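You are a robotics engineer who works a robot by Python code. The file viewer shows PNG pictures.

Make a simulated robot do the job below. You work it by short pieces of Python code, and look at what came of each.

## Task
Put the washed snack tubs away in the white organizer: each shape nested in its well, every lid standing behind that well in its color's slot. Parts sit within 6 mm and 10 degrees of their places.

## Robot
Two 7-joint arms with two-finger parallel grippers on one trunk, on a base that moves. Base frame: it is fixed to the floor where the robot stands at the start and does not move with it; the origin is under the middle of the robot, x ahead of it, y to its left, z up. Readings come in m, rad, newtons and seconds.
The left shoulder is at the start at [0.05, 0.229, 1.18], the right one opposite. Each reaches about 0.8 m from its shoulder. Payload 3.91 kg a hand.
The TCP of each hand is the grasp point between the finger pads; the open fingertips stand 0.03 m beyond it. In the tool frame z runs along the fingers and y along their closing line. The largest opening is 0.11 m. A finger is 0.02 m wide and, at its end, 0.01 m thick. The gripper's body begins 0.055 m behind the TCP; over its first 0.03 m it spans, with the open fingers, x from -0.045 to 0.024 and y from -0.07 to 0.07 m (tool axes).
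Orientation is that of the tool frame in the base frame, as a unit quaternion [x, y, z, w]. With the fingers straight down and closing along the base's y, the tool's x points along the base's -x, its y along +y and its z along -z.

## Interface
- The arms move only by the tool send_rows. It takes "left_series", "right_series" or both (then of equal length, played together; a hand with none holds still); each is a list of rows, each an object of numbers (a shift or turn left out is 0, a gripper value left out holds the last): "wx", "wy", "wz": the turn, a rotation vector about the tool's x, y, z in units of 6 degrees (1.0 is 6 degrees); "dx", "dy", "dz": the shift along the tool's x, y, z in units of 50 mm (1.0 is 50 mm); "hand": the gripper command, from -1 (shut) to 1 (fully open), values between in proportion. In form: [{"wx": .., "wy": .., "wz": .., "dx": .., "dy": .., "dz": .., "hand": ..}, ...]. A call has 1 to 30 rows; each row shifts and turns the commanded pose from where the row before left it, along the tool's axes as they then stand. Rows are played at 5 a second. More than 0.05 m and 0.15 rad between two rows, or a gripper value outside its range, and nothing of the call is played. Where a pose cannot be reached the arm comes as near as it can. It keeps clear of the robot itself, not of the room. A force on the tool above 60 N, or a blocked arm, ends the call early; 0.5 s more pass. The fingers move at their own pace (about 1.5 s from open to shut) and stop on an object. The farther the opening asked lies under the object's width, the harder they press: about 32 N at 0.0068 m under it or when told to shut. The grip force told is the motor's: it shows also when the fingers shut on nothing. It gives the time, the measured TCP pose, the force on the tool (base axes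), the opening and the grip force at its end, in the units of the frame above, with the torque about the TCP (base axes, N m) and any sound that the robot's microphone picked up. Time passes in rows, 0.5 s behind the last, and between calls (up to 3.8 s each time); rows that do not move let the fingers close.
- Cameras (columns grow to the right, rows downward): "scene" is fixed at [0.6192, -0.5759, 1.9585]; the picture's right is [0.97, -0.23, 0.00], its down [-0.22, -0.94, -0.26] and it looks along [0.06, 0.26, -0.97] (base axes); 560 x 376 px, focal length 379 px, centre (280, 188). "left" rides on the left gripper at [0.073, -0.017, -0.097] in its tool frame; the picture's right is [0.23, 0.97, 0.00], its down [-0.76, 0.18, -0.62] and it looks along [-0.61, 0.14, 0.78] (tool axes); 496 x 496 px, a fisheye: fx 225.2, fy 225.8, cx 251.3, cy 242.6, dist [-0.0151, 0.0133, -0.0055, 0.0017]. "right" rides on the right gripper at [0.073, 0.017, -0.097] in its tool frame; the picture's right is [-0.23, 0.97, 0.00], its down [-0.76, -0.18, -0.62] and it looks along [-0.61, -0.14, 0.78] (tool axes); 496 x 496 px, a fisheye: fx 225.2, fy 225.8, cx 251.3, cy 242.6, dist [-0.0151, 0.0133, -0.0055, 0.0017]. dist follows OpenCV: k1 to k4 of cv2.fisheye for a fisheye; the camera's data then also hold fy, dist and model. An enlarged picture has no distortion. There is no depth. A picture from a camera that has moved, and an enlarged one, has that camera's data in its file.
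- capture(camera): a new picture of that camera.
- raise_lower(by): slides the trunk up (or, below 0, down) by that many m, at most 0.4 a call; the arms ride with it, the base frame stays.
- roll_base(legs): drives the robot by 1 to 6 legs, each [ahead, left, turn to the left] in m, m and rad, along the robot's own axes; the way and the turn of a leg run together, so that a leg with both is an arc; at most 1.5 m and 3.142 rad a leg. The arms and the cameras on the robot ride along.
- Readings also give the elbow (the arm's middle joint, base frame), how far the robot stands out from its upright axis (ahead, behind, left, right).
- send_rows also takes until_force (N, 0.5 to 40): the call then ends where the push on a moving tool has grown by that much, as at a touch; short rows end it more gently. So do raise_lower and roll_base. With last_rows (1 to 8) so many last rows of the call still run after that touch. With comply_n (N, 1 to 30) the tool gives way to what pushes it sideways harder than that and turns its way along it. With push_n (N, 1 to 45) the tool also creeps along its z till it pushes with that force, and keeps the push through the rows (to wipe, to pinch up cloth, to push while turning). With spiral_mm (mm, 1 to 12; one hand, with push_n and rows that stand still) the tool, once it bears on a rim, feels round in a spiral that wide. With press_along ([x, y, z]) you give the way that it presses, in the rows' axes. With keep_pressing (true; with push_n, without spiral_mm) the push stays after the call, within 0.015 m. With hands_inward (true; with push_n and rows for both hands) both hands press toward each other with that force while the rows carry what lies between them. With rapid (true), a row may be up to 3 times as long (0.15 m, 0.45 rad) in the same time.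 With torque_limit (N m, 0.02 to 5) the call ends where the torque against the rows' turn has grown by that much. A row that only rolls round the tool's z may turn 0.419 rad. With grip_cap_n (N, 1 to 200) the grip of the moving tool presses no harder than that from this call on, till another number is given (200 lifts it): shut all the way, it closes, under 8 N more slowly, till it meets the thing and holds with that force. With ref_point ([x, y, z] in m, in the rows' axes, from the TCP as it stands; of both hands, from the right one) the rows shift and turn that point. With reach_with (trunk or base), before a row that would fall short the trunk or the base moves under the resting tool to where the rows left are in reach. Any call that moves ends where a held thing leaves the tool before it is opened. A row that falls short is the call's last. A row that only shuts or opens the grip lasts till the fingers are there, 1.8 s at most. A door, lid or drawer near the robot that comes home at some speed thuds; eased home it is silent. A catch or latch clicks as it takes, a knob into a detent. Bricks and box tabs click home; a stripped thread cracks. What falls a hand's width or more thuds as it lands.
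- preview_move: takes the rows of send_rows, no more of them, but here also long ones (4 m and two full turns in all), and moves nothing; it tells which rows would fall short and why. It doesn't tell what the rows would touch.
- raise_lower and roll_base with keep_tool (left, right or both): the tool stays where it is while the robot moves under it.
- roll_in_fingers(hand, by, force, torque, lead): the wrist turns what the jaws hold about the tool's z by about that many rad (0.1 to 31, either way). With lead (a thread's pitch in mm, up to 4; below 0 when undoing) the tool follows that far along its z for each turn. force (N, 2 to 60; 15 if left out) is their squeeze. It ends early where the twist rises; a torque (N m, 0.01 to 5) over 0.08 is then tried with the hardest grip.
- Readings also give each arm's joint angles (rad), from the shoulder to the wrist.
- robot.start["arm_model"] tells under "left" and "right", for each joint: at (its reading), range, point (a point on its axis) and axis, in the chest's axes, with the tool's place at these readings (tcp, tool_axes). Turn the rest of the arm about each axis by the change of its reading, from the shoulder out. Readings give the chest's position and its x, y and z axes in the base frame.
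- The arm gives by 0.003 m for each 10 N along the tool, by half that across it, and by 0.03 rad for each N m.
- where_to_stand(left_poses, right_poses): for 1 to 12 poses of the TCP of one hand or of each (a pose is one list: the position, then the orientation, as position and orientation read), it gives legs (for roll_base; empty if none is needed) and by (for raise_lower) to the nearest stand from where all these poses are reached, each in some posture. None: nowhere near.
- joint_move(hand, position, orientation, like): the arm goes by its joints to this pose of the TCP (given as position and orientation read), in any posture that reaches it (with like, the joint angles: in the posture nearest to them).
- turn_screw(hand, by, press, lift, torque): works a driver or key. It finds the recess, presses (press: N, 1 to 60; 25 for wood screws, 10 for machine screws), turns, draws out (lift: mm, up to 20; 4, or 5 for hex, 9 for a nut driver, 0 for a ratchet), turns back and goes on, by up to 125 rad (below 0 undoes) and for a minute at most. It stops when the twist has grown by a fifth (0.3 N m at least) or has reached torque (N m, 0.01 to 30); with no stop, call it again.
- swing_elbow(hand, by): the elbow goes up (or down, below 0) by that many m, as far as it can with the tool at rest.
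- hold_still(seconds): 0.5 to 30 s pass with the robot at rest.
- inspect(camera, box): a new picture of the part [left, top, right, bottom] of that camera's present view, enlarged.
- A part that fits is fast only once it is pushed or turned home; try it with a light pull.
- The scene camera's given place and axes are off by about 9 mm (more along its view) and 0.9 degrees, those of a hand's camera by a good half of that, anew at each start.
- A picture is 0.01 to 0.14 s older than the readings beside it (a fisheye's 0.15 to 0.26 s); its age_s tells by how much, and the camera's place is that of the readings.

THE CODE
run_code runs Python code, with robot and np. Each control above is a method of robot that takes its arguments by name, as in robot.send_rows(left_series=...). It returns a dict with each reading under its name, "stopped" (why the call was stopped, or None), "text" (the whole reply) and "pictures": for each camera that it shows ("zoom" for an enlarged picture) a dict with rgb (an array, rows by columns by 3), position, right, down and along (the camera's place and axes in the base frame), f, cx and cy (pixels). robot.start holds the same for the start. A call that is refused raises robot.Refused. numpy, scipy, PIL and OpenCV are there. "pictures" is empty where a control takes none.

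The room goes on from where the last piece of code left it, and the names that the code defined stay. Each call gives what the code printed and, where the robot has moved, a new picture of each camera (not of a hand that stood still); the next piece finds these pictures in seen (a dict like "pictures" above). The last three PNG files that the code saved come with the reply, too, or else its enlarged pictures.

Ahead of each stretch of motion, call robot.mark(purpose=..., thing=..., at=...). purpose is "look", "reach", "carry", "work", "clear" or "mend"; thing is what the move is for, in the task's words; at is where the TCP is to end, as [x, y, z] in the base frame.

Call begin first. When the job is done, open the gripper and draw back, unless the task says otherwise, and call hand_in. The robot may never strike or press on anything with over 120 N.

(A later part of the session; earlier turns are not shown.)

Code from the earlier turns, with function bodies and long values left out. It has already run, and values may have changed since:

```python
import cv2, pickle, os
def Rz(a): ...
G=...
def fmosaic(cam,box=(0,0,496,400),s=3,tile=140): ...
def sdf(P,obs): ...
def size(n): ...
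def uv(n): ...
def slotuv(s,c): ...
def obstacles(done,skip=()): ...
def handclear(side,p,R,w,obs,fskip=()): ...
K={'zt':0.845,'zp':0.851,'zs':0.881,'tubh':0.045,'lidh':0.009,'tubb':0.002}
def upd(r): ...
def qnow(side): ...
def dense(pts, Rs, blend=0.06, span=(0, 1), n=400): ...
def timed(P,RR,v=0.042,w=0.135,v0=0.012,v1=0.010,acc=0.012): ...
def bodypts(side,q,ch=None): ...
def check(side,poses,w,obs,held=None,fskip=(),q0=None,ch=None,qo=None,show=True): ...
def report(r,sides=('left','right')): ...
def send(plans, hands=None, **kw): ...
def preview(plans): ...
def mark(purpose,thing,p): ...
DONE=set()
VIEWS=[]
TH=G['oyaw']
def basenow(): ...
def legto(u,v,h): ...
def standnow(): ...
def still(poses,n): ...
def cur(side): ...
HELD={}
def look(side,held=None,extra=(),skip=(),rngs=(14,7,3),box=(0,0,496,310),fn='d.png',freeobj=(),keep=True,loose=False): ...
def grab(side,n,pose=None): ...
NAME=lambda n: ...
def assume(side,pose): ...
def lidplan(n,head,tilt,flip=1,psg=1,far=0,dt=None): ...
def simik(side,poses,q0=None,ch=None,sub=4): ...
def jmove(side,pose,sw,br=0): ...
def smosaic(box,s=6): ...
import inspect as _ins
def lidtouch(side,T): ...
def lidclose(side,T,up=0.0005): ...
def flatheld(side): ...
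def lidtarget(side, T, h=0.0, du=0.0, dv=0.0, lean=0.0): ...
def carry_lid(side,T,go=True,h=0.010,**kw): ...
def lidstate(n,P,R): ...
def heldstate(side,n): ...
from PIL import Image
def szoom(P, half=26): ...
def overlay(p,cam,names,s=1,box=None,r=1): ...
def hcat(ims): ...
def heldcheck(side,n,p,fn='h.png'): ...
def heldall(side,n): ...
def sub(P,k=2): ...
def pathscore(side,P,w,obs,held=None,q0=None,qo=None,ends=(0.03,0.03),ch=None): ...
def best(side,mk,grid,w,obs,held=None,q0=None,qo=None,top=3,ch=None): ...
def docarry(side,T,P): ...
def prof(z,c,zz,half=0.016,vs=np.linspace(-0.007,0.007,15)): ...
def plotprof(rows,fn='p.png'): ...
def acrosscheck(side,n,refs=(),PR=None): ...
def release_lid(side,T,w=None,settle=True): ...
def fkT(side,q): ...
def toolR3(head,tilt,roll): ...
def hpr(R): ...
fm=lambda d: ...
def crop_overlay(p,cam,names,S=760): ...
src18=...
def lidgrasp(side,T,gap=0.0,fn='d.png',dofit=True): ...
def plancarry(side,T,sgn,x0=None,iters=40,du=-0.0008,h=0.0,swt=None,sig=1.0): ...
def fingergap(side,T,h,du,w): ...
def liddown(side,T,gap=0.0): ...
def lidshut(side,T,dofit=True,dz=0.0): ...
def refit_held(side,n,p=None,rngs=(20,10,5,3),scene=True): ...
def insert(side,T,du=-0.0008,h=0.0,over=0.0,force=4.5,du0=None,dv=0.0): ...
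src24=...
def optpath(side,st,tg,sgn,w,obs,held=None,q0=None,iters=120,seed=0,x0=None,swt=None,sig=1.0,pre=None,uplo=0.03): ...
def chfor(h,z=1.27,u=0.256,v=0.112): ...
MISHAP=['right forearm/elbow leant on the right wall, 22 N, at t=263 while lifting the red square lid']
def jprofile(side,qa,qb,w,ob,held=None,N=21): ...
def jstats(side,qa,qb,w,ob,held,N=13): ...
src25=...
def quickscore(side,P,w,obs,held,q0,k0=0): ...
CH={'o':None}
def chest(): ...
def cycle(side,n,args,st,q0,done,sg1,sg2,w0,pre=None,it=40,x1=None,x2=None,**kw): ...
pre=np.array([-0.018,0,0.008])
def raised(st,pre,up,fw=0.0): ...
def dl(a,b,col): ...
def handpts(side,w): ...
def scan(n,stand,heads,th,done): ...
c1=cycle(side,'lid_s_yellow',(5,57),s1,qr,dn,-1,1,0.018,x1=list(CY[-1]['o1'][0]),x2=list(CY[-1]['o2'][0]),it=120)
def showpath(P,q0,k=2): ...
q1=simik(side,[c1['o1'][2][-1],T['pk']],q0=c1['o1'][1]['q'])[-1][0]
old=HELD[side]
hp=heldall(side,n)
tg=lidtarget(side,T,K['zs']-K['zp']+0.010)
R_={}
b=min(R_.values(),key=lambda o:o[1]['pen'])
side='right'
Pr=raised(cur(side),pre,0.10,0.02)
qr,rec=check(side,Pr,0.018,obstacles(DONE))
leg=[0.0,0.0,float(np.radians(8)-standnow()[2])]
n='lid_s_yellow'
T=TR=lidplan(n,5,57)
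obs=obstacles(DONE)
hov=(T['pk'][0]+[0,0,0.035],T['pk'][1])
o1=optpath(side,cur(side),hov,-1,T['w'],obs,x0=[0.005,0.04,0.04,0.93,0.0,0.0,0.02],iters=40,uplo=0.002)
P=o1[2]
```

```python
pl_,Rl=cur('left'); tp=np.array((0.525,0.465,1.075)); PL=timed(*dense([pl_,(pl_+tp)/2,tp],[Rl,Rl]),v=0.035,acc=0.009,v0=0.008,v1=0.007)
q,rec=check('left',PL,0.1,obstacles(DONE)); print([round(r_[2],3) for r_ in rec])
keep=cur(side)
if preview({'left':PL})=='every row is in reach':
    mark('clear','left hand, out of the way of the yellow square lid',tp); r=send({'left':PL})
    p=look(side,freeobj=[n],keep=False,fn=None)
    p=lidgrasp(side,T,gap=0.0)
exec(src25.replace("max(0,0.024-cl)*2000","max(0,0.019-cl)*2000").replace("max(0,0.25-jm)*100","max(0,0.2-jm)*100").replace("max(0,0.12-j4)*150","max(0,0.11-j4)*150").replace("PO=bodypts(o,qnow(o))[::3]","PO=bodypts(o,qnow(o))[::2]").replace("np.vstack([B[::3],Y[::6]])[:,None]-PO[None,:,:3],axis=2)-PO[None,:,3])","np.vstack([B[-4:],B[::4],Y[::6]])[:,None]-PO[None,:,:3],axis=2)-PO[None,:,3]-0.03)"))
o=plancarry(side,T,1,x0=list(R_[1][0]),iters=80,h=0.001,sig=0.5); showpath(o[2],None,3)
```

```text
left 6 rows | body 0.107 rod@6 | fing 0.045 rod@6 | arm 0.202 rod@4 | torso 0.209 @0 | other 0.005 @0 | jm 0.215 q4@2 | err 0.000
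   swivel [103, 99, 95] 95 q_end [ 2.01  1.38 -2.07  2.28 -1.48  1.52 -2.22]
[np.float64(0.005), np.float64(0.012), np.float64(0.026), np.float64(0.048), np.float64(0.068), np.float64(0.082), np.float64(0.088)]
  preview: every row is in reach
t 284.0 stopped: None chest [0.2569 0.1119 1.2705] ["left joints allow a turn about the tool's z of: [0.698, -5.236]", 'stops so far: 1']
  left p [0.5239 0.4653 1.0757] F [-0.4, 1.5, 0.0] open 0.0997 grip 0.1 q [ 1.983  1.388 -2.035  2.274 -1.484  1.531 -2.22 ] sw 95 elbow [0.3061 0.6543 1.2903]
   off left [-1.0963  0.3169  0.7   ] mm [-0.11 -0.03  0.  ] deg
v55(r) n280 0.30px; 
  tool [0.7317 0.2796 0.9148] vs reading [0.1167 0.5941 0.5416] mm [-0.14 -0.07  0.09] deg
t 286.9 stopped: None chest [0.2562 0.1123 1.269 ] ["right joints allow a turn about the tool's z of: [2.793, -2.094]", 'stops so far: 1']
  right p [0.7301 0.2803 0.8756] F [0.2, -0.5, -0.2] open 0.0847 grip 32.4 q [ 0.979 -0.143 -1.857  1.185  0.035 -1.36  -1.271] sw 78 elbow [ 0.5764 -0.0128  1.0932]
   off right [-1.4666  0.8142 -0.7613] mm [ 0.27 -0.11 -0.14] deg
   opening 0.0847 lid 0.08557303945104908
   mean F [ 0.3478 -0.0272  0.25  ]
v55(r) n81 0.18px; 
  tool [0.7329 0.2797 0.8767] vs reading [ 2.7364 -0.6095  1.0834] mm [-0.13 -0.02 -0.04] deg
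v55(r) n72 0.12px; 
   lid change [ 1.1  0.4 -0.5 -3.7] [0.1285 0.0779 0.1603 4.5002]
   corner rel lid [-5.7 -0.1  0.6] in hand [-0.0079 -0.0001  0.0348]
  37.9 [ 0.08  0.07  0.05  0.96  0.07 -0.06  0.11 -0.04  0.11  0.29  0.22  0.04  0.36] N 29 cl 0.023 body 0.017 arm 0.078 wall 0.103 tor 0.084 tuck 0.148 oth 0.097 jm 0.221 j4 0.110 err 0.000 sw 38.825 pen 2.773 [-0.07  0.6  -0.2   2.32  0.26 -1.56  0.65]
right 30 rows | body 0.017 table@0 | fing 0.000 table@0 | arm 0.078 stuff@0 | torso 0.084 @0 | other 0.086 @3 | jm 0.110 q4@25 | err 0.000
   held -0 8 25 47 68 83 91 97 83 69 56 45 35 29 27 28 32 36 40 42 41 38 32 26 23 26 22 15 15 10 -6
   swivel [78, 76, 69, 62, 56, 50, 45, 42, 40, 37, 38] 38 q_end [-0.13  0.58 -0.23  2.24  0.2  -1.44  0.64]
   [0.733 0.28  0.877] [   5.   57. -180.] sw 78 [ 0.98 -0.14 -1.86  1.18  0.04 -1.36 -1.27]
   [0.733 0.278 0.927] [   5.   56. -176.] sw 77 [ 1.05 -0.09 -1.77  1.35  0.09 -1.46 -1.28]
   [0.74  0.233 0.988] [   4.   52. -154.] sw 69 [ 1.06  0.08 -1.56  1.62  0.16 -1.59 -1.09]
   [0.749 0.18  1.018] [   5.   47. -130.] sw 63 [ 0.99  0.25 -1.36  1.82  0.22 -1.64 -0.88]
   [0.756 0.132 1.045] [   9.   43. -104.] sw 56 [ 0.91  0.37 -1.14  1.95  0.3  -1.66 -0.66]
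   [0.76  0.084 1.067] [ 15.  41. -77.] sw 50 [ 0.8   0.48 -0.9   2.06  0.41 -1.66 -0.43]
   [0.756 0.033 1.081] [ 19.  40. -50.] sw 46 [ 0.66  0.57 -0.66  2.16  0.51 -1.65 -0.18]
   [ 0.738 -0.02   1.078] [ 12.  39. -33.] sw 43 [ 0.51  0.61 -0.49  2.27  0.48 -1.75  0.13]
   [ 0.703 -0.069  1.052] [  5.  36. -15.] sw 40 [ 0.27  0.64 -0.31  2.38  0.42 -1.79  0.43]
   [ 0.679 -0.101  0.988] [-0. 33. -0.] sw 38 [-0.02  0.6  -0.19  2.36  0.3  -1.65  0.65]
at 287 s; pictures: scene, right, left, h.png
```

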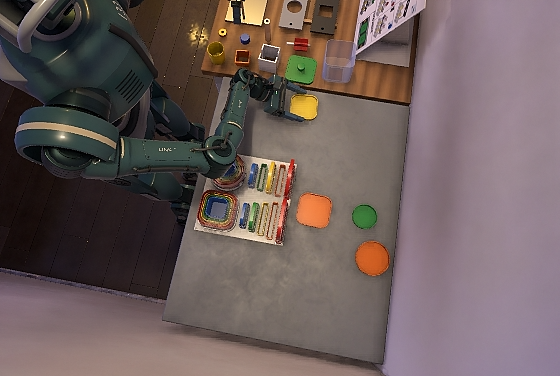

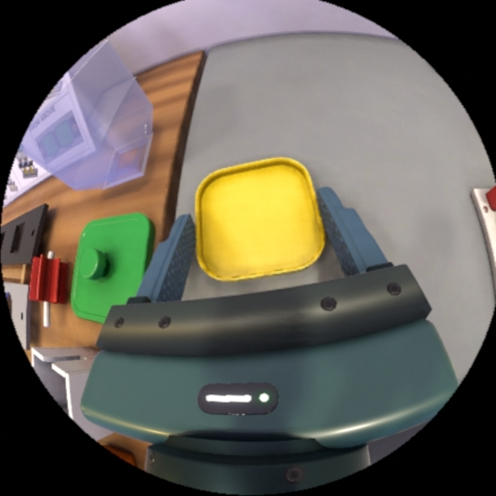

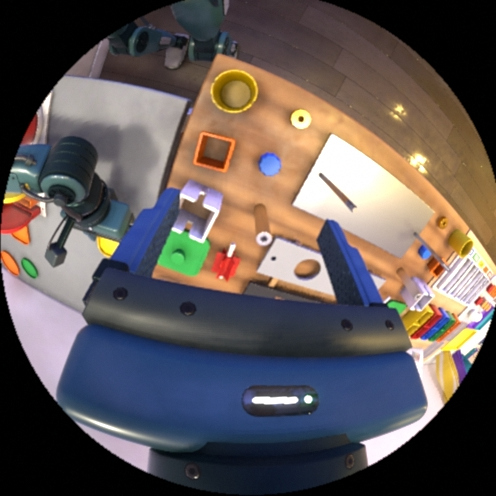

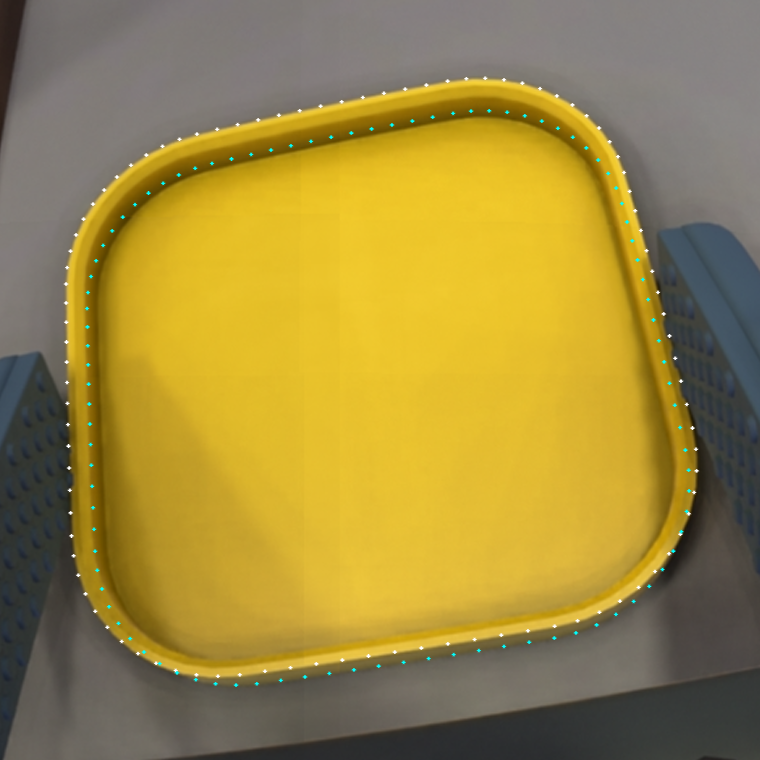

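```python
r=docarry(side,T,o[2])
if r is not None and not r['stopped']: z=acrosscheck(side,n,refs=('s_orange',))
```

```text
preview: every row is in reach
t 294.3 stopped: None chest [0.2565 0.1116 1.2715] ["right joints allow a turn about the tool's z of: [1.571, -4.363]", 'stops so far: 1']
  right p [ 0.6793 -0.1014  0.9649] F [0.5, 0.1, -0.6] open 0.0847 grip 31.8 q [-0.075  0.593 -0.202  2.314  0.262 -1.559  0.637] sw 39 elbow [ 0.3595 -0.278   1.0112]
   off right [ 0.6017 -0.1455  1.1932] mm [-0.08  0.04  0.5 ] deg
v55(r) n113 0.21px; 
  tool [ 0.68   -0.1011  0.9641] vs reading [ 0.6626  0.2533 -0.7816] mm [ 0.02  0.   -0.04] deg
lid_s_yellow: centre du 0.4 dv 0.3 dz 37.9 mm | lean 0.0 yaw 0.5 deg | foot du 0.4 | roll -0.1
lid_s_yellow: centre du 0.4 dv 0.3 dz 37.9 mm | lean 0.0 yaw 0.5 deg | foot du 0.4 | roll -0.1
at 294 s; pictures: scene, right, h.png, p.png
```

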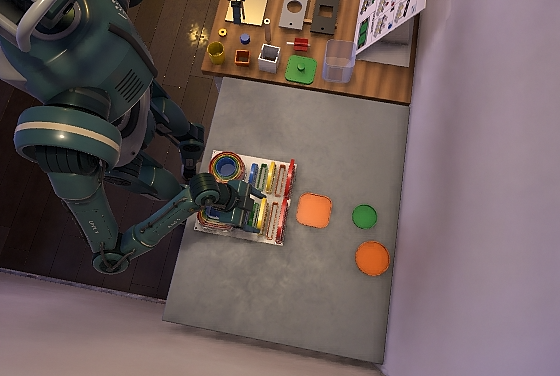

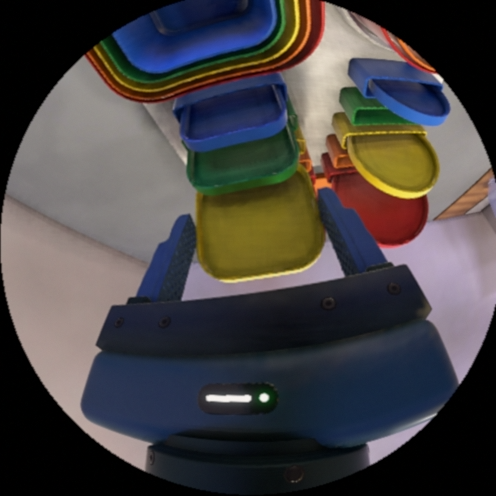

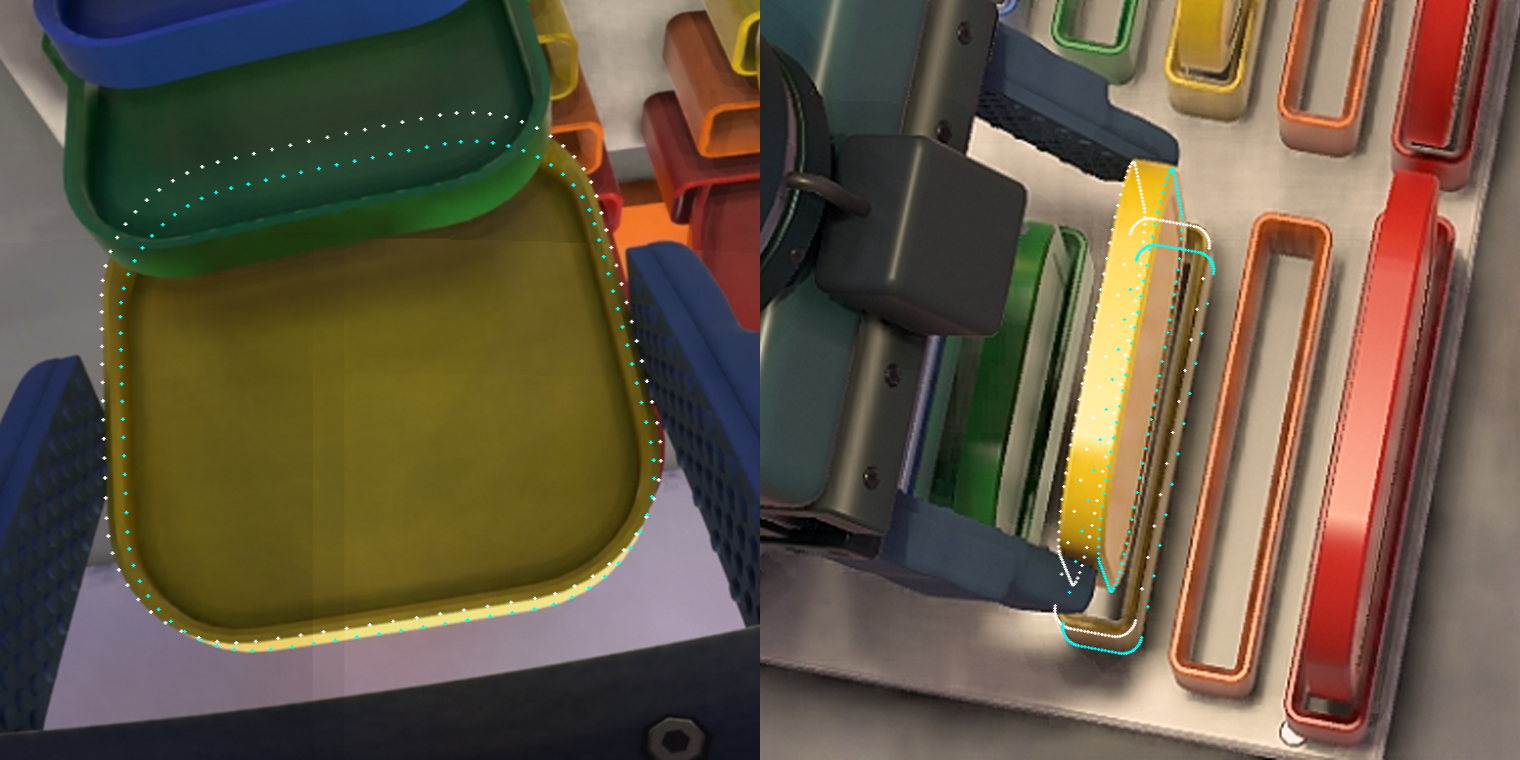

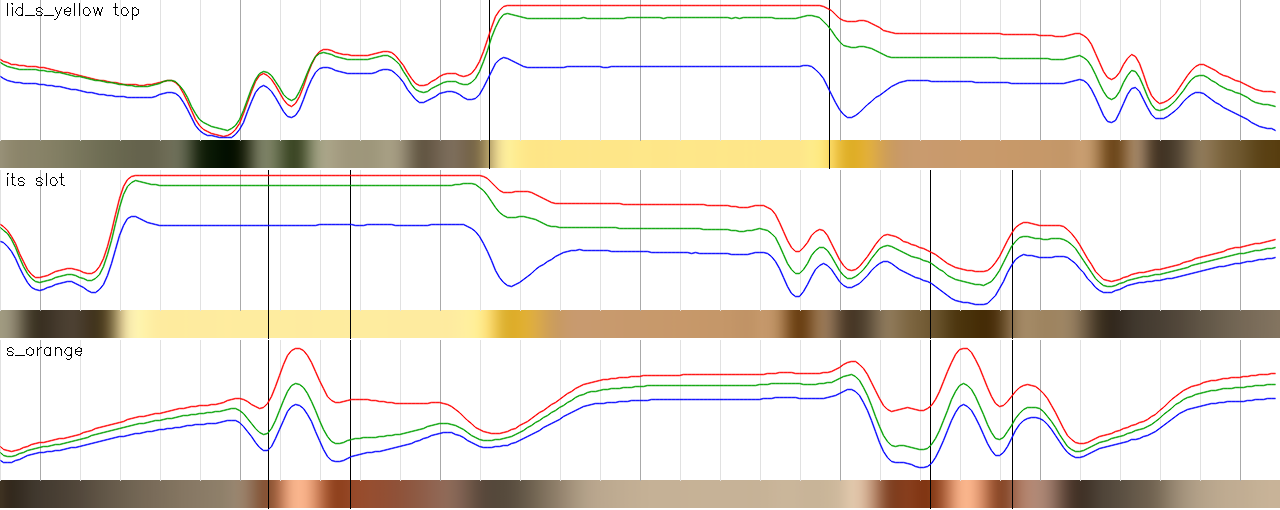

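```python
def finish_lid(side,T,w,du=-0.0008,h=0.0005,refs=(),dv=0.0):
    n=T['n']; r=insert(side,T,du=du,h=h,force=4.0,dv=dv); print(Rz(-TH)@r[side+'_wrist_force'],Rz(-TH)@r[side+'_moment'])
    pt,Rt=cur(side); po,Ro=HELD[side]
    if not r['stopped'] or lidstate(n,pt+Rt@po,Rt@Ro)[0][2]-size(n)[0]<h+0.004:
        PR=release_lid(side,T,w)
        pt,Rt=cur(side); r=upd(robot.hold_still(seconds=0.5)); assume(side,(pt,Rt))
        z=acrosscheck(side,n,refs=refs,PR=PR)
        z=szoom(np.r_[slotuv(*n.split('_')[1:]),0.91],30); Image.fromarray(overlay(z,'scene',[n+'_p'],s=2)).save('h.png')
finish_lid(side,T,0.099,refs=('s_orange',))
```

```text
t 296.9 stopped: None chest [0.2565 0.1116 1.2715] ["right joints allow a turn about the tool's z of: [1.571, -4.538]", 'stops so far: 1']
  right p [ 0.6776 -0.1014  0.9258] F [0.7, 1.0, -0.4] open 0.0847 grip 32.2 q [-0.14   0.574 -0.232  2.239  0.192 -1.433  0.646] sw 39 elbow [ 0.3429 -0.2717  1.0074]
   off right [-1.1057 -0.2133 -0.9071] mm [-0.07  0.12  0.01] deg
lid_s_yellow: centre du -1.2 dv 0.0 dz -1.2 mm | lean 0.0 yaw 0.0 deg | foot du -1.2 | roll -0.0
[ 0.2572  1.1933 -0.4   ] [0.   0.   0.02]
t 297.5 stopped: None chest [0.2565 0.1116 1.2715] ["right joints allow a turn about the tool's z of: [1.571, -4.538]", 'stops so far: 1']
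  right p [ 0.6775 -0.1014  0.9257] F [-0.2, -0.4, 0.4] open 0.0988 grip 0.2 q [-0.14   0.574 -0.232  2.239  0.192 -1.433  0.646] sw 39 elbow [ 0.3429 -0.2717  1.0074]
lid_s_yellow: centre du -1.2 dv 0.0 dz -0.0 mm | lean 0.0 yaw 0.0 deg | foot du -1.2 | roll -0.0
at 298 s; pictures: scene, right, p.png, h.png
```

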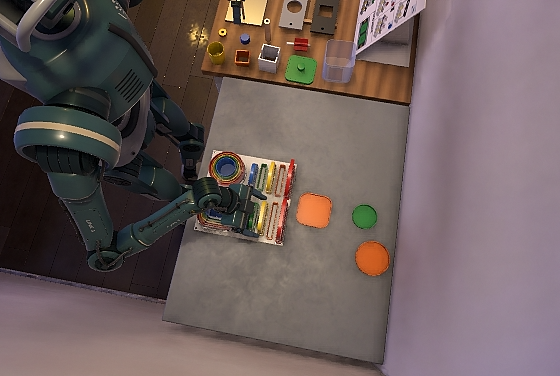

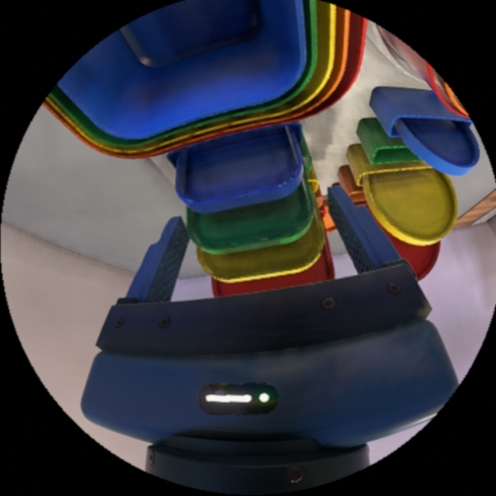

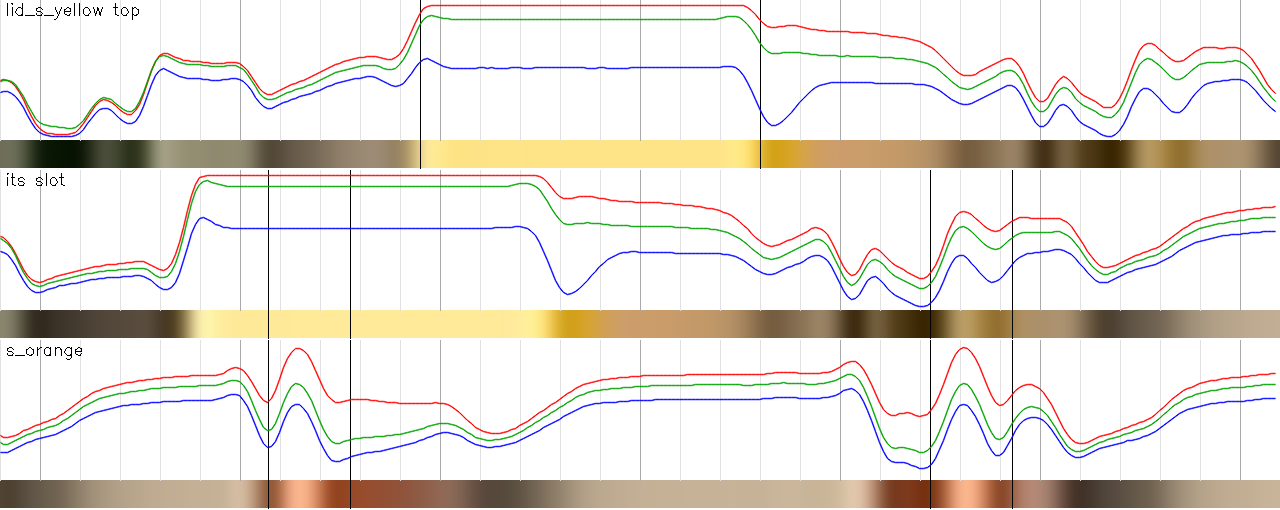

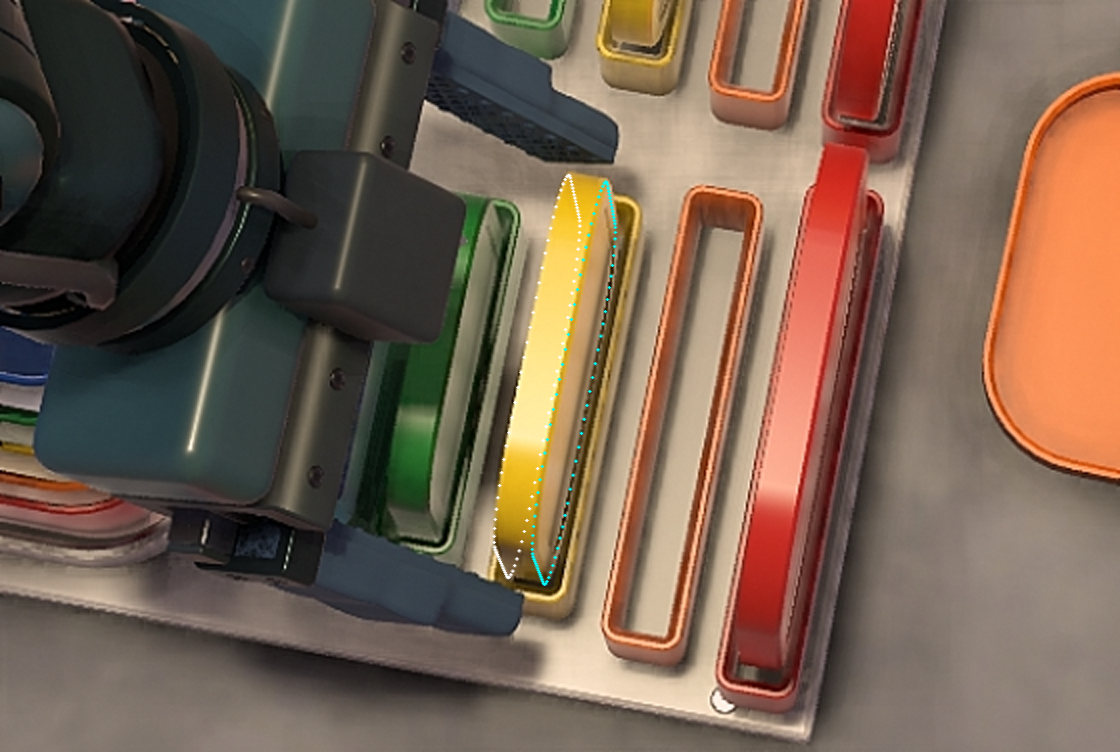

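```python
n='lid_s_orange'; T=TR=lidplan(n,88,51); obs=obstacles(DONE); st=cur(side); print(T['w'],np.degrees(G[n+'.yaw']-TH))
hov=(T['pk'][0]+[0.014,0,0.035],T['pk'][1]); pk=(T['pk'][0]+[0.002,0,-0.001],T['pk'][1])
print(handclear(side,*hov,0.11,obstacles(DONE,[n])),handclear(side,*pk,0.11,obstacles(DONE,[n]),('table',)))
o1=optpath(side,st,hov,1,(0.099,0.11,5),obs,x0=[0.11,0.12,0.36,0.78,0.03,-0.04,-0.01,0.3,-0.2,0.1,0.2,0.1,-0.15],iters=140,swt=(25,10))
check(side,o1[2]+[pk],0.11,obstacles(DONE,[n]),fskip=('table',)); showpath(o1[2],None)
q1=simik(side,[hov,pk],q0=o1[1]['q'])[-1][0]
old=HELD[side]; grab(side,n,T['pk']); hp=heldall(side,n); tg=lidtarget(side,T,K['zs']-K['zp']+0.010); HELD[side]=old
o2=optpath(side,pk,tg,-1,0.097,obstacles(DONE,[n]),held=hp,q0=q1,x0=[0.14,0.12,0.23,0.81,0.01,-0.04,0.03,0.25,-0.12,0.03,0.05,-0.2,0.2],iters=100)
```

```text
0.11 -1.869148422796602
(np.float64(0.019417484208019038), 'lid_s_red', np.float64(0.021984963221995397), 'lid_s_red') (np.float64(0.007417484208019027), 'lid_s_red', np.float64(0.00741018911460014), 'plate')
  33.3 [ 0.09  0.12  0.22  0.97  0.04 -0.13 -0.02  0.51 -0.23  0.29  0.3  -0.18  0.14] N 24 cl 0.023 body 0.019 arm 0.043 wall 0.099 tor 0.121 tuck 0.465 oth 0.413 jm 0.205 j4 0.173 err 0.000 sw 9.330 pen 0.589 [ 0.71  0.29  0.1   0.81  1.03 -1.64  1.49]
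right 25 rows | body 0.007 lid_s_red@25 | fing 0.007 plate@25 | arm 0.021 lid_s_red@25 | torso 0.121 @0 | other 0.342 @0 | jm 0.173 q4@4 | err 0.000
   swivel [38, 38, 37, 29, 21, 17, 12, 9, 8] 9 q_end [ 0.67  0.28  0.11  0.75  1.03 -1.59  1.41]
   [ 0.678 -0.101  0.925] [-0. 33. -0.] sw 39 [-0.14  0.57 -0.23  2.24  0.19 -1.43  0.65]
   [ 0.678 -0.101  0.951] [-0. 33. -0.] sw 38 [-0.1   0.58 -0.21  2.29  0.23 -1.51  0.64]
   [ 0.693 -0.114  1.005] [-0. 33. -0.] sw 39 [ 0.03  0.62 -0.14  2.34  0.37 -1.68  0.61]
   [ 0.736 -0.153  1.009] [21. 31. 25.] sw 37 [ 0.09  0.63  0.08  2.12  0.72 -1.6   0.49]
   [ 0.768 -0.175  1.008] [46. 35. 54.] sw 32 [ 0.18  0.61  0.19  1.85  0.99 -1.59  0.38]
   [ 0.801 -0.177  1.01 ] [62. 44. 74.] sw 26 [ 0.33  0.57  0.22  1.57  1.18 -1.63  0.33]
   [ 0.822 -0.156  1.016] [70. 47. 92.] sw 22 [ 0.47  0.52  0.18  1.42  1.21 -1.69  0.49]
   [ 0.834 -0.128  1.023] [ 77.  47. 112.] sw 19 [ 0.57  0.48  0.12  1.34  1.17 -1.75  0.77]
   [ 0.844 -0.1    1.028] [ 83.  47. 131.] sw 16 [ 0.67  0.42  0.08  1.24  1.15 -1.8   1.03]
   [ 0.854 -0.073  1.014] [ 85.  48. 148.] sw 13 [ 0.71  0.35  0.07  1.15  1.1  -1.78  1.27]
   [ 0.856 -0.067  0.977] [ 87.  50. 165.] sw 11 [ 0.7   0.31  0.09  1.04  1.06 -1.74  1.43]
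   [ 0.856 -0.067  0.938] [ 88.  51. 178.] sw 10 [ 0.7   0.3   0.11  0.9   1.04 -1.68  1.52]
   [ 0.856 -0.067  0.914] [ 88.  51. 180.] sw 9 [ 0.71  0.29  0.1   0.81  1.03 -1.64  1.49]
  50.9 [ 0.16  0.12  0.2   0.81 -0.01 -0.05  0.02  0.3  -0.13  0.02  0.   -0.34  0.2 ] N 24 cl 0.021 body 0.014 arm 0.021 wall 0.071 tor 0.128 tuck 0.438 oth 0.415 jm 0.218 j4 0.119 err 0.000 sw 49.771 pen 19.746 [ 0.    0.76 -0.34  2.27  0.24 -1.4   0.82]
at 298 s; pictures: none, as the robot has not moved
```

```python
P=o1[2]
if preview({side:P})=='every row is in reach':
    mark('reach',NAME(n),T['pk'][0]); r=send({side:still(P,3)},{side:{6:0.11}})
    p=look(side,freeobj=[n])
    z=szoom(np.r_[uv(n),0.9]+[-0.03,-0.05,0],45); Image.fromarray(cv2.resize(np.array(z['rgb']),None,fx=2.2,fy=2.2,interpolation=cv2.INTER_CUBIC)).save('a.png')
```

```text
preview: every row is in reach
t 303.5 stopped: None chest [0.2576 0.1122 1.2694] ["right joints allow a turn about the tool's z of: [1.571, -4.538]", 'stops so far: 1']
  right p [ 0.8569 -0.0669  0.914 ] F [0.7, -0.1, 0.3] open 0.1096 grip 0.0 q [ 0.712  0.298  0.086  0.806  1.052 -1.635  1.496] sw 10 elbow [ 0.5537 -0.1745  1.0586]
   off right [ 0.5398  0.492  -0.2305] mm [ 0.05 -0.01 -0.11] deg
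v56(r) n182 0.19px; 
  tool [ 0.8582 -0.0664  0.9158] vs reading [1.3164 0.4841 1.8319] mm [ 0.    0.07 -0.02] deg
at 304 s; pictures: scene, right, d.png, a.png
```

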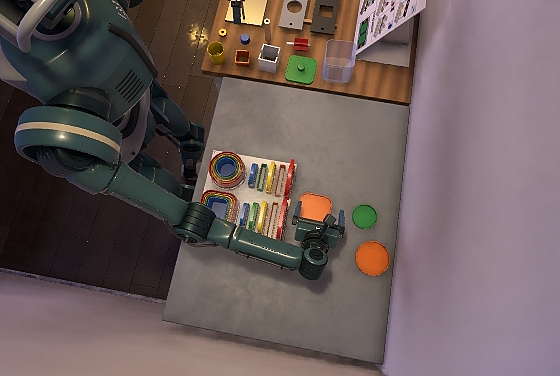

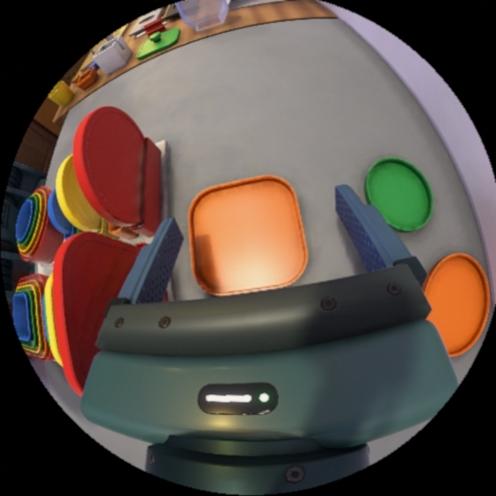

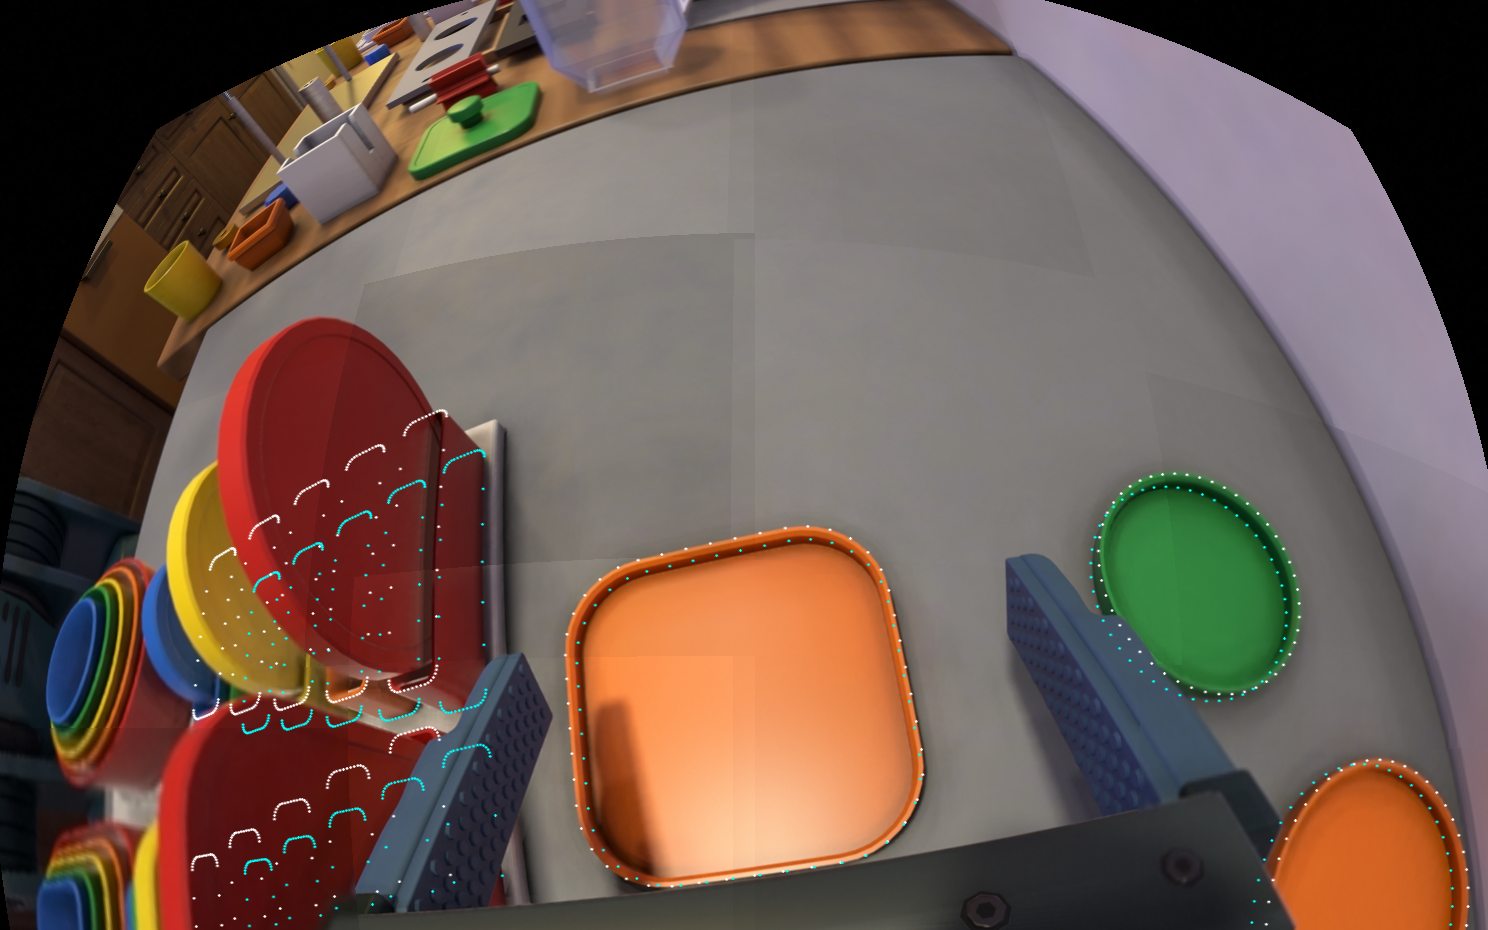

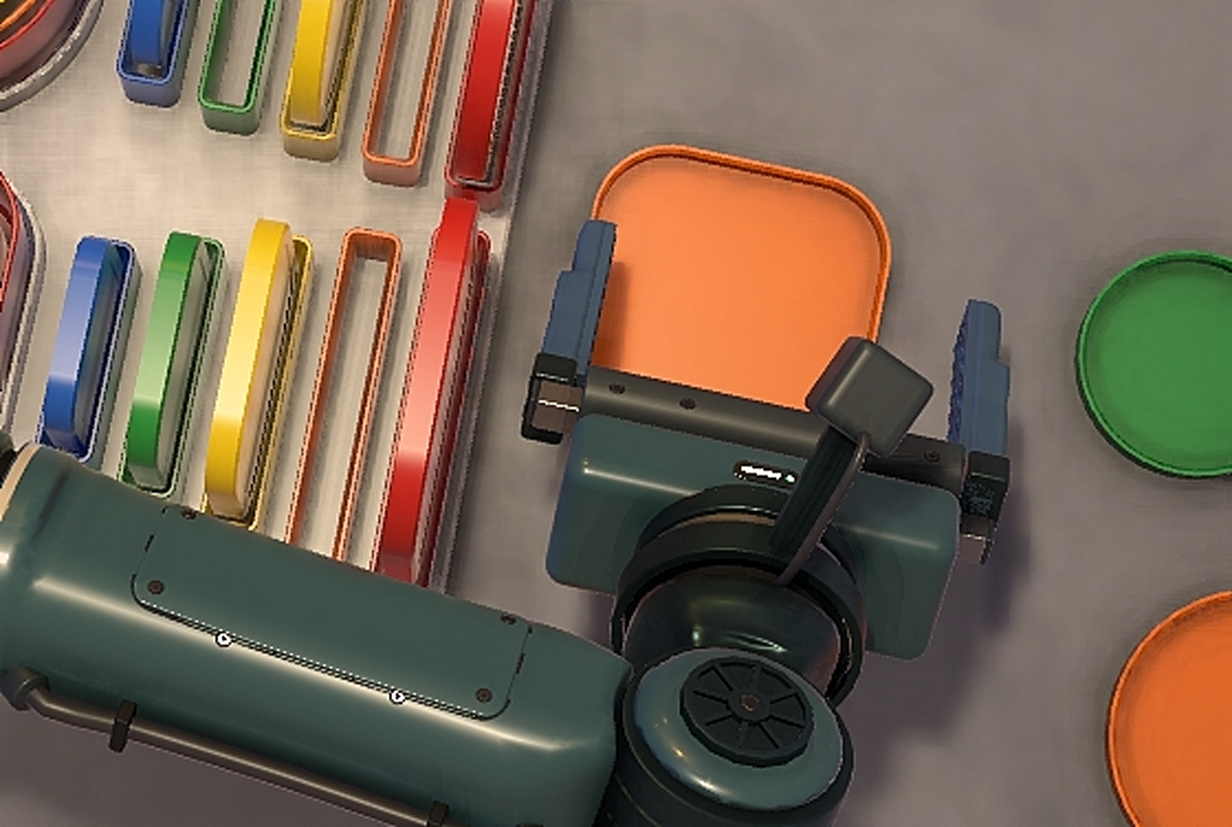

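```python
exec(src18.replace("def lidgrasp(side,T,gap=0.0,fn='d.png',dofit=True):","def lidgrasp(side,T,gap=0.0,fn='d.png',dofit=True,dxy=(0,0)):").replace("tp=tp+[0,0,gap-","tp=tp+[dxy[0],dxy[1],gap-"))
print(uv(n))
p=lidgrasp(side,T,gap=0.0,dxy=(0.002,0))
o=plancarry(side,T,-1,x0=list(o2[0]),iters=140,h=0.001,swt=(32,8)); showpath(o[2],None,2)
```

```text
[ 0.8432 -0.0449]
t 306.4 stopped: None chest [0.2576 0.1122 1.2694] ["right joints allow a turn about the tool's z of: [1.571, -4.363]", 'stops so far: 1']
  right p [ 0.8429 -0.0688  0.8774] F [-0.3, 0.0, 0.2] open 0.0968 grip 31.7 q [ 0.665  0.291  0.094  0.761  1.054 -1.585  1.421] sw 11 elbow [ 0.5434 -0.1726  1.0507]
   off right [-1.515  -1.3459 -0.8305] mm [ 0.11  0.07 -0.04] deg
   opening 0.0968 lid 0.09764582832629382
   mean F [-0.1805 -0.0868 -0.34  ]
v57(r) n139 0.24px; 
  tool [ 0.8438 -0.0686  0.8785] vs reading [0.9433 0.1769 1.0934] mm [-0.17  0.02 -0.09] deg
v57(r) n68 0.15px; 
   lid change [-0.5  0.1 -0.1 -0.5] [0.0719 0.1192 0.1592 4.1472]
   corner rel lid [ 0.1 -7.3  0.3] in hand [-0.0061 -0.0002  0.0355]
  53.1 [ 0.16  0.12  0.2   0.84 -0.   -0.04  0.03  0.36 -0.12  0.04 -0.04 -0.34  0.27] N 24 cl 0.019 body 0.013 arm 0.021 wall 0.072 tor 0.129 tuck 0.444 oth 0.416 jm 0.200 j4 0.119 err 0.000 sw 49.242 pen 20.304 [-0.    0.75 -0.33  2.28  0.24 -1.41  0.81]
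right 25 rows | body 0.013 lid_s_red@0 | fing 0.000 table@0 | arm 0.021 lid_s_red@0 | torso 0.129 @2 | other 0.342 @0 | jm 0.119 q4@20 | err 0.000
   held -0 8 25 32 32 33 33 34 34 34 32 31 30 30 32 34 36 38 36 29 19 16 15 15 10 -6
   swivel [10, 10, 11, 14, 22, 31, 40, 48, 49] 49 q_end [-0.06  0.73 -0.36  2.2   0.17 -1.3   0.82]
   [ 0.844 -0.069  0.878] [  88.   51. -180.] sw 11 [ 0.66  0.29  0.09  0.76  1.05 -1.58  1.42]
   [ 0.844 -0.069  0.904] [  88.   51. -180.] sw 11 [ 0.64  0.3   0.1   0.89  1.06 -1.64  1.51]
   [ 0.844 -0.069  0.964] [ 88.  51. 179.] sw 11 [ 0.65  0.31  0.12  1.07  1.08 -1.75  1.66]
   [ 0.842 -0.07   1.007] [ 84.  50. 161.] sw 12 [ 0.64  0.34  0.11  1.23  1.11 -1.78  1.52]
   [ 0.832 -0.077  1.036] [ 81.  50. 144.] sw 14 [ 0.61  0.37  0.12  1.37  1.15 -1.79  1.35]
   [ 0.817 -0.089  1.056] [ 76.  45. 126.] sw 17 [ 0.56  0.43  0.1   1.54  1.15 -1.8   1.21]
   [ 0.798 -0.102  1.069] [ 67.  38. 107.] sw 23 [ 0.52  0.5   0.07  1.72  1.09 -1.81  1.11]
   [ 0.777 -0.112  1.08 ] [52. 34. 82.] sw 28 [ 0.44  0.58  0.05  1.91  1.02 -1.79  1.01]
   [ 0.75  -0.114  1.087] [36. 34. 56.] sw 34 [ 0.34  0.65  0.04  2.12  0.93 -1.74  0.92]
   [ 0.722 -0.106  1.083] [20. 37. 31.] sw 40 [ 0.23  0.71 -0.02  2.31  0.77 -1.69  0.85]
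   [ 0.705 -0.101  1.048] [ 3. 38.  5.] sw 47 [ 0.16  0.76 -0.22  2.39  0.47 -1.65  0.81]
   [ 0.705 -0.101  0.993] [-0. 39.  0.] sw 49 [ 0.04  0.76 -0.31  2.33  0.29 -1.49  0.81]
   [ 0.705 -0.101  0.969] [-0. 39.  0.] sw 49 [-0.    0.75 -0.33  2.28  0.24 -1.41  0.81]
at 307 s; pictures: scene, right, h.png
```

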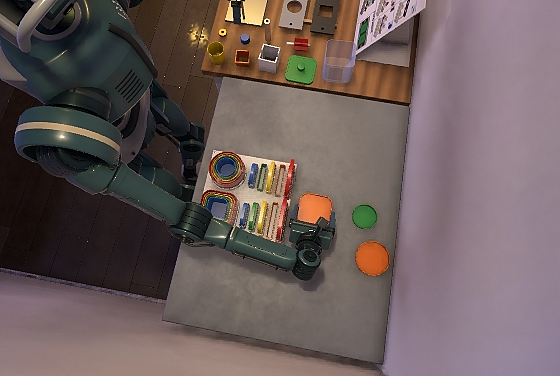

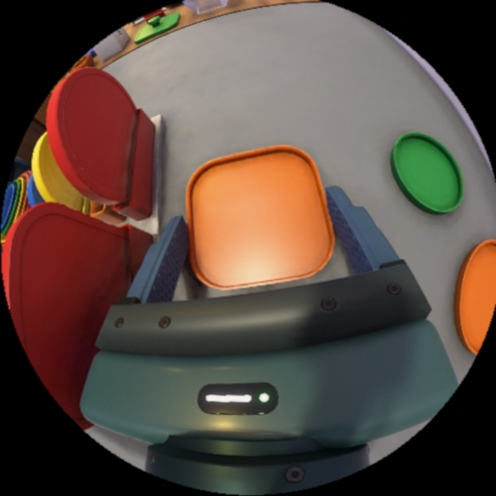

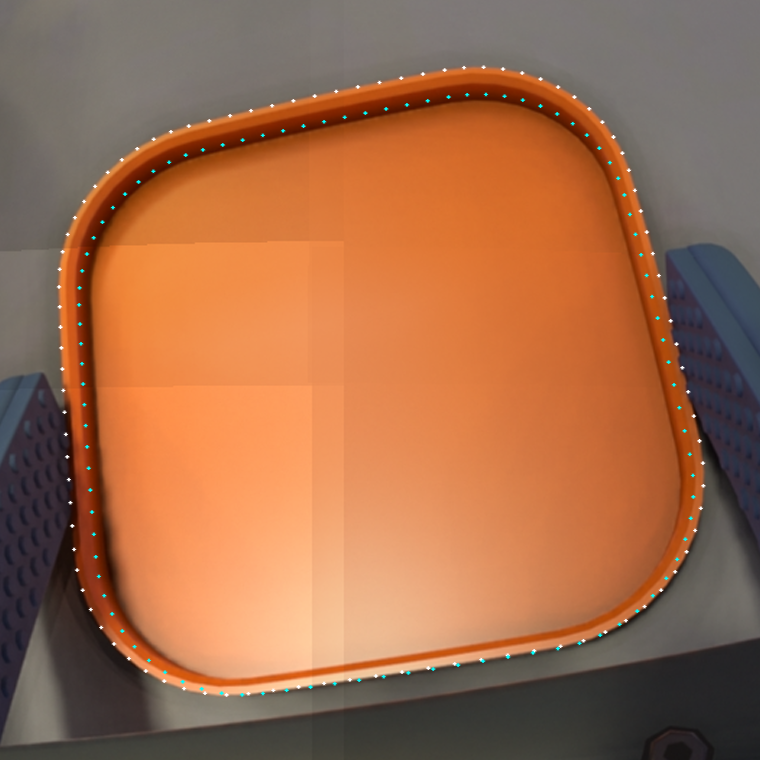

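```python
r=docarry(side,T,o[2])
if r is not None and not r['stopped']: z=acrosscheck(side,n,refs=('r_orange',))
```

```text
preview: every row is in reach
t 309.1 stopped: stopped in row 9 (right hand): the held thing left the tool; the commanded pose is now the measured one chest [0.2568 0.1125 1.2698] ["right joints allow a turn about the tool's z of: [1.745, -4.363]", 'stops so far: 1', 'stopped in row 9 (right hand): the held thing left the tool; the commanded pose is now the measured one']
  right p [ 0.8342 -0.0748  1.0272] F [-0.3, -0.3, -0.6] open 0.0011 grip 0.1 q [ 0.62   0.365  0.112  1.33   1.147 -1.789  1.386] sw 13 elbow [ 0.5321 -0.1946  1.0468]
   off right [129.5129  26.4493  58.6877] mm [ 68.18  54.84 -43.73] deg
at 309 s; pictures: scene, right
```

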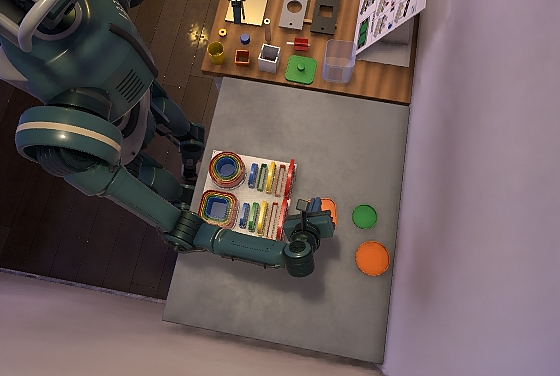

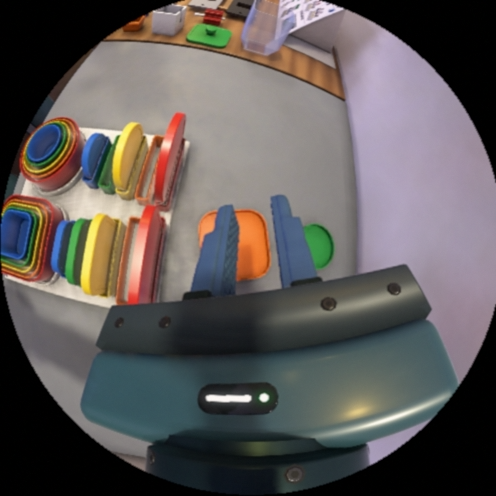

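```python
MISHAP.append('orange square lid slipped out of the fingers early in the lift (t~308) and fell back on the table')
print(r['text'])
old_xy=(G[n+'.x'],G[n+'.y'],G[n+'.yaw'])
# keep the earlier views from tying the lid to its old place
for v in VIEWS:
    if n in v[2]: v[2].remove(n)
p=fmosaic(side,(0,0,496,310)); Image.fromarray(np.array(p['rgb'])).save('d.png')
z=szoom(np.r_[uv(n),0.87]+[-0.02,-0.02,0],45); Image.fromarray(cv2.resize(np.array(z['rgb']),None,fx=2.2,fy=2.2,interpolation=cv2.INTER_CUBIC)).save('a.png')
```

```text
time_s: 309.1
left_position: [0.665, 0.2254, 1.0741]
left_orientation: [0.104, 0.994, 0.006, -0.043]
left_wrist_force: [0.8, 1.0, 0.4]
left_moment: [0.0, -0.01, 0.0]
left_opening: 0.0997
left_gripper_force: 0.1
left_joint angles: [1.983, 1.384, -2.035, 2.274, -1.484, 1.532, -2.218]
left_elbow: [0.5354, 0.4822, 1.291]
right_position: [0.7398, -0.3926, 1.0272]
right_orientation: [0.635, 0.647, 0.41, -0.1]
right_wrist_force: [-0.3, -0.3, -0.6]
right_moment: [0.01, -0.02, 0.0]
right_opening: 0.0011
right_gripper_force: 0.1
right_joint angles: [0.62, 0.365, 0.112, 1.33, 1.147, -1.789, 1.386]
right_elbow: [0.4149, -0.3858, 1.0468]
right joints allow a turn about the tool's z of: [1.745, -4.363]
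trunk travel left (down, up): [-0.49, 0.013]
robot x, y, heading: [0.2846, 0.0017, -0.263]
stands out: [0.597, 0.295, 0.596, 0.454]
chest position: [0.2803, 0.0041, 1.2698]
chest axes: [[0.9655, -0.2605, -0.0009], [0.2605, 0.9655, -0.0006], [0.001, 0.0003, 1.0]]
stops so far: 1
stopped in row 9 (right hand): the held thing left the tool; the commanded pose is now the measured one
at 309 s; pictures: d.png, a.png
```

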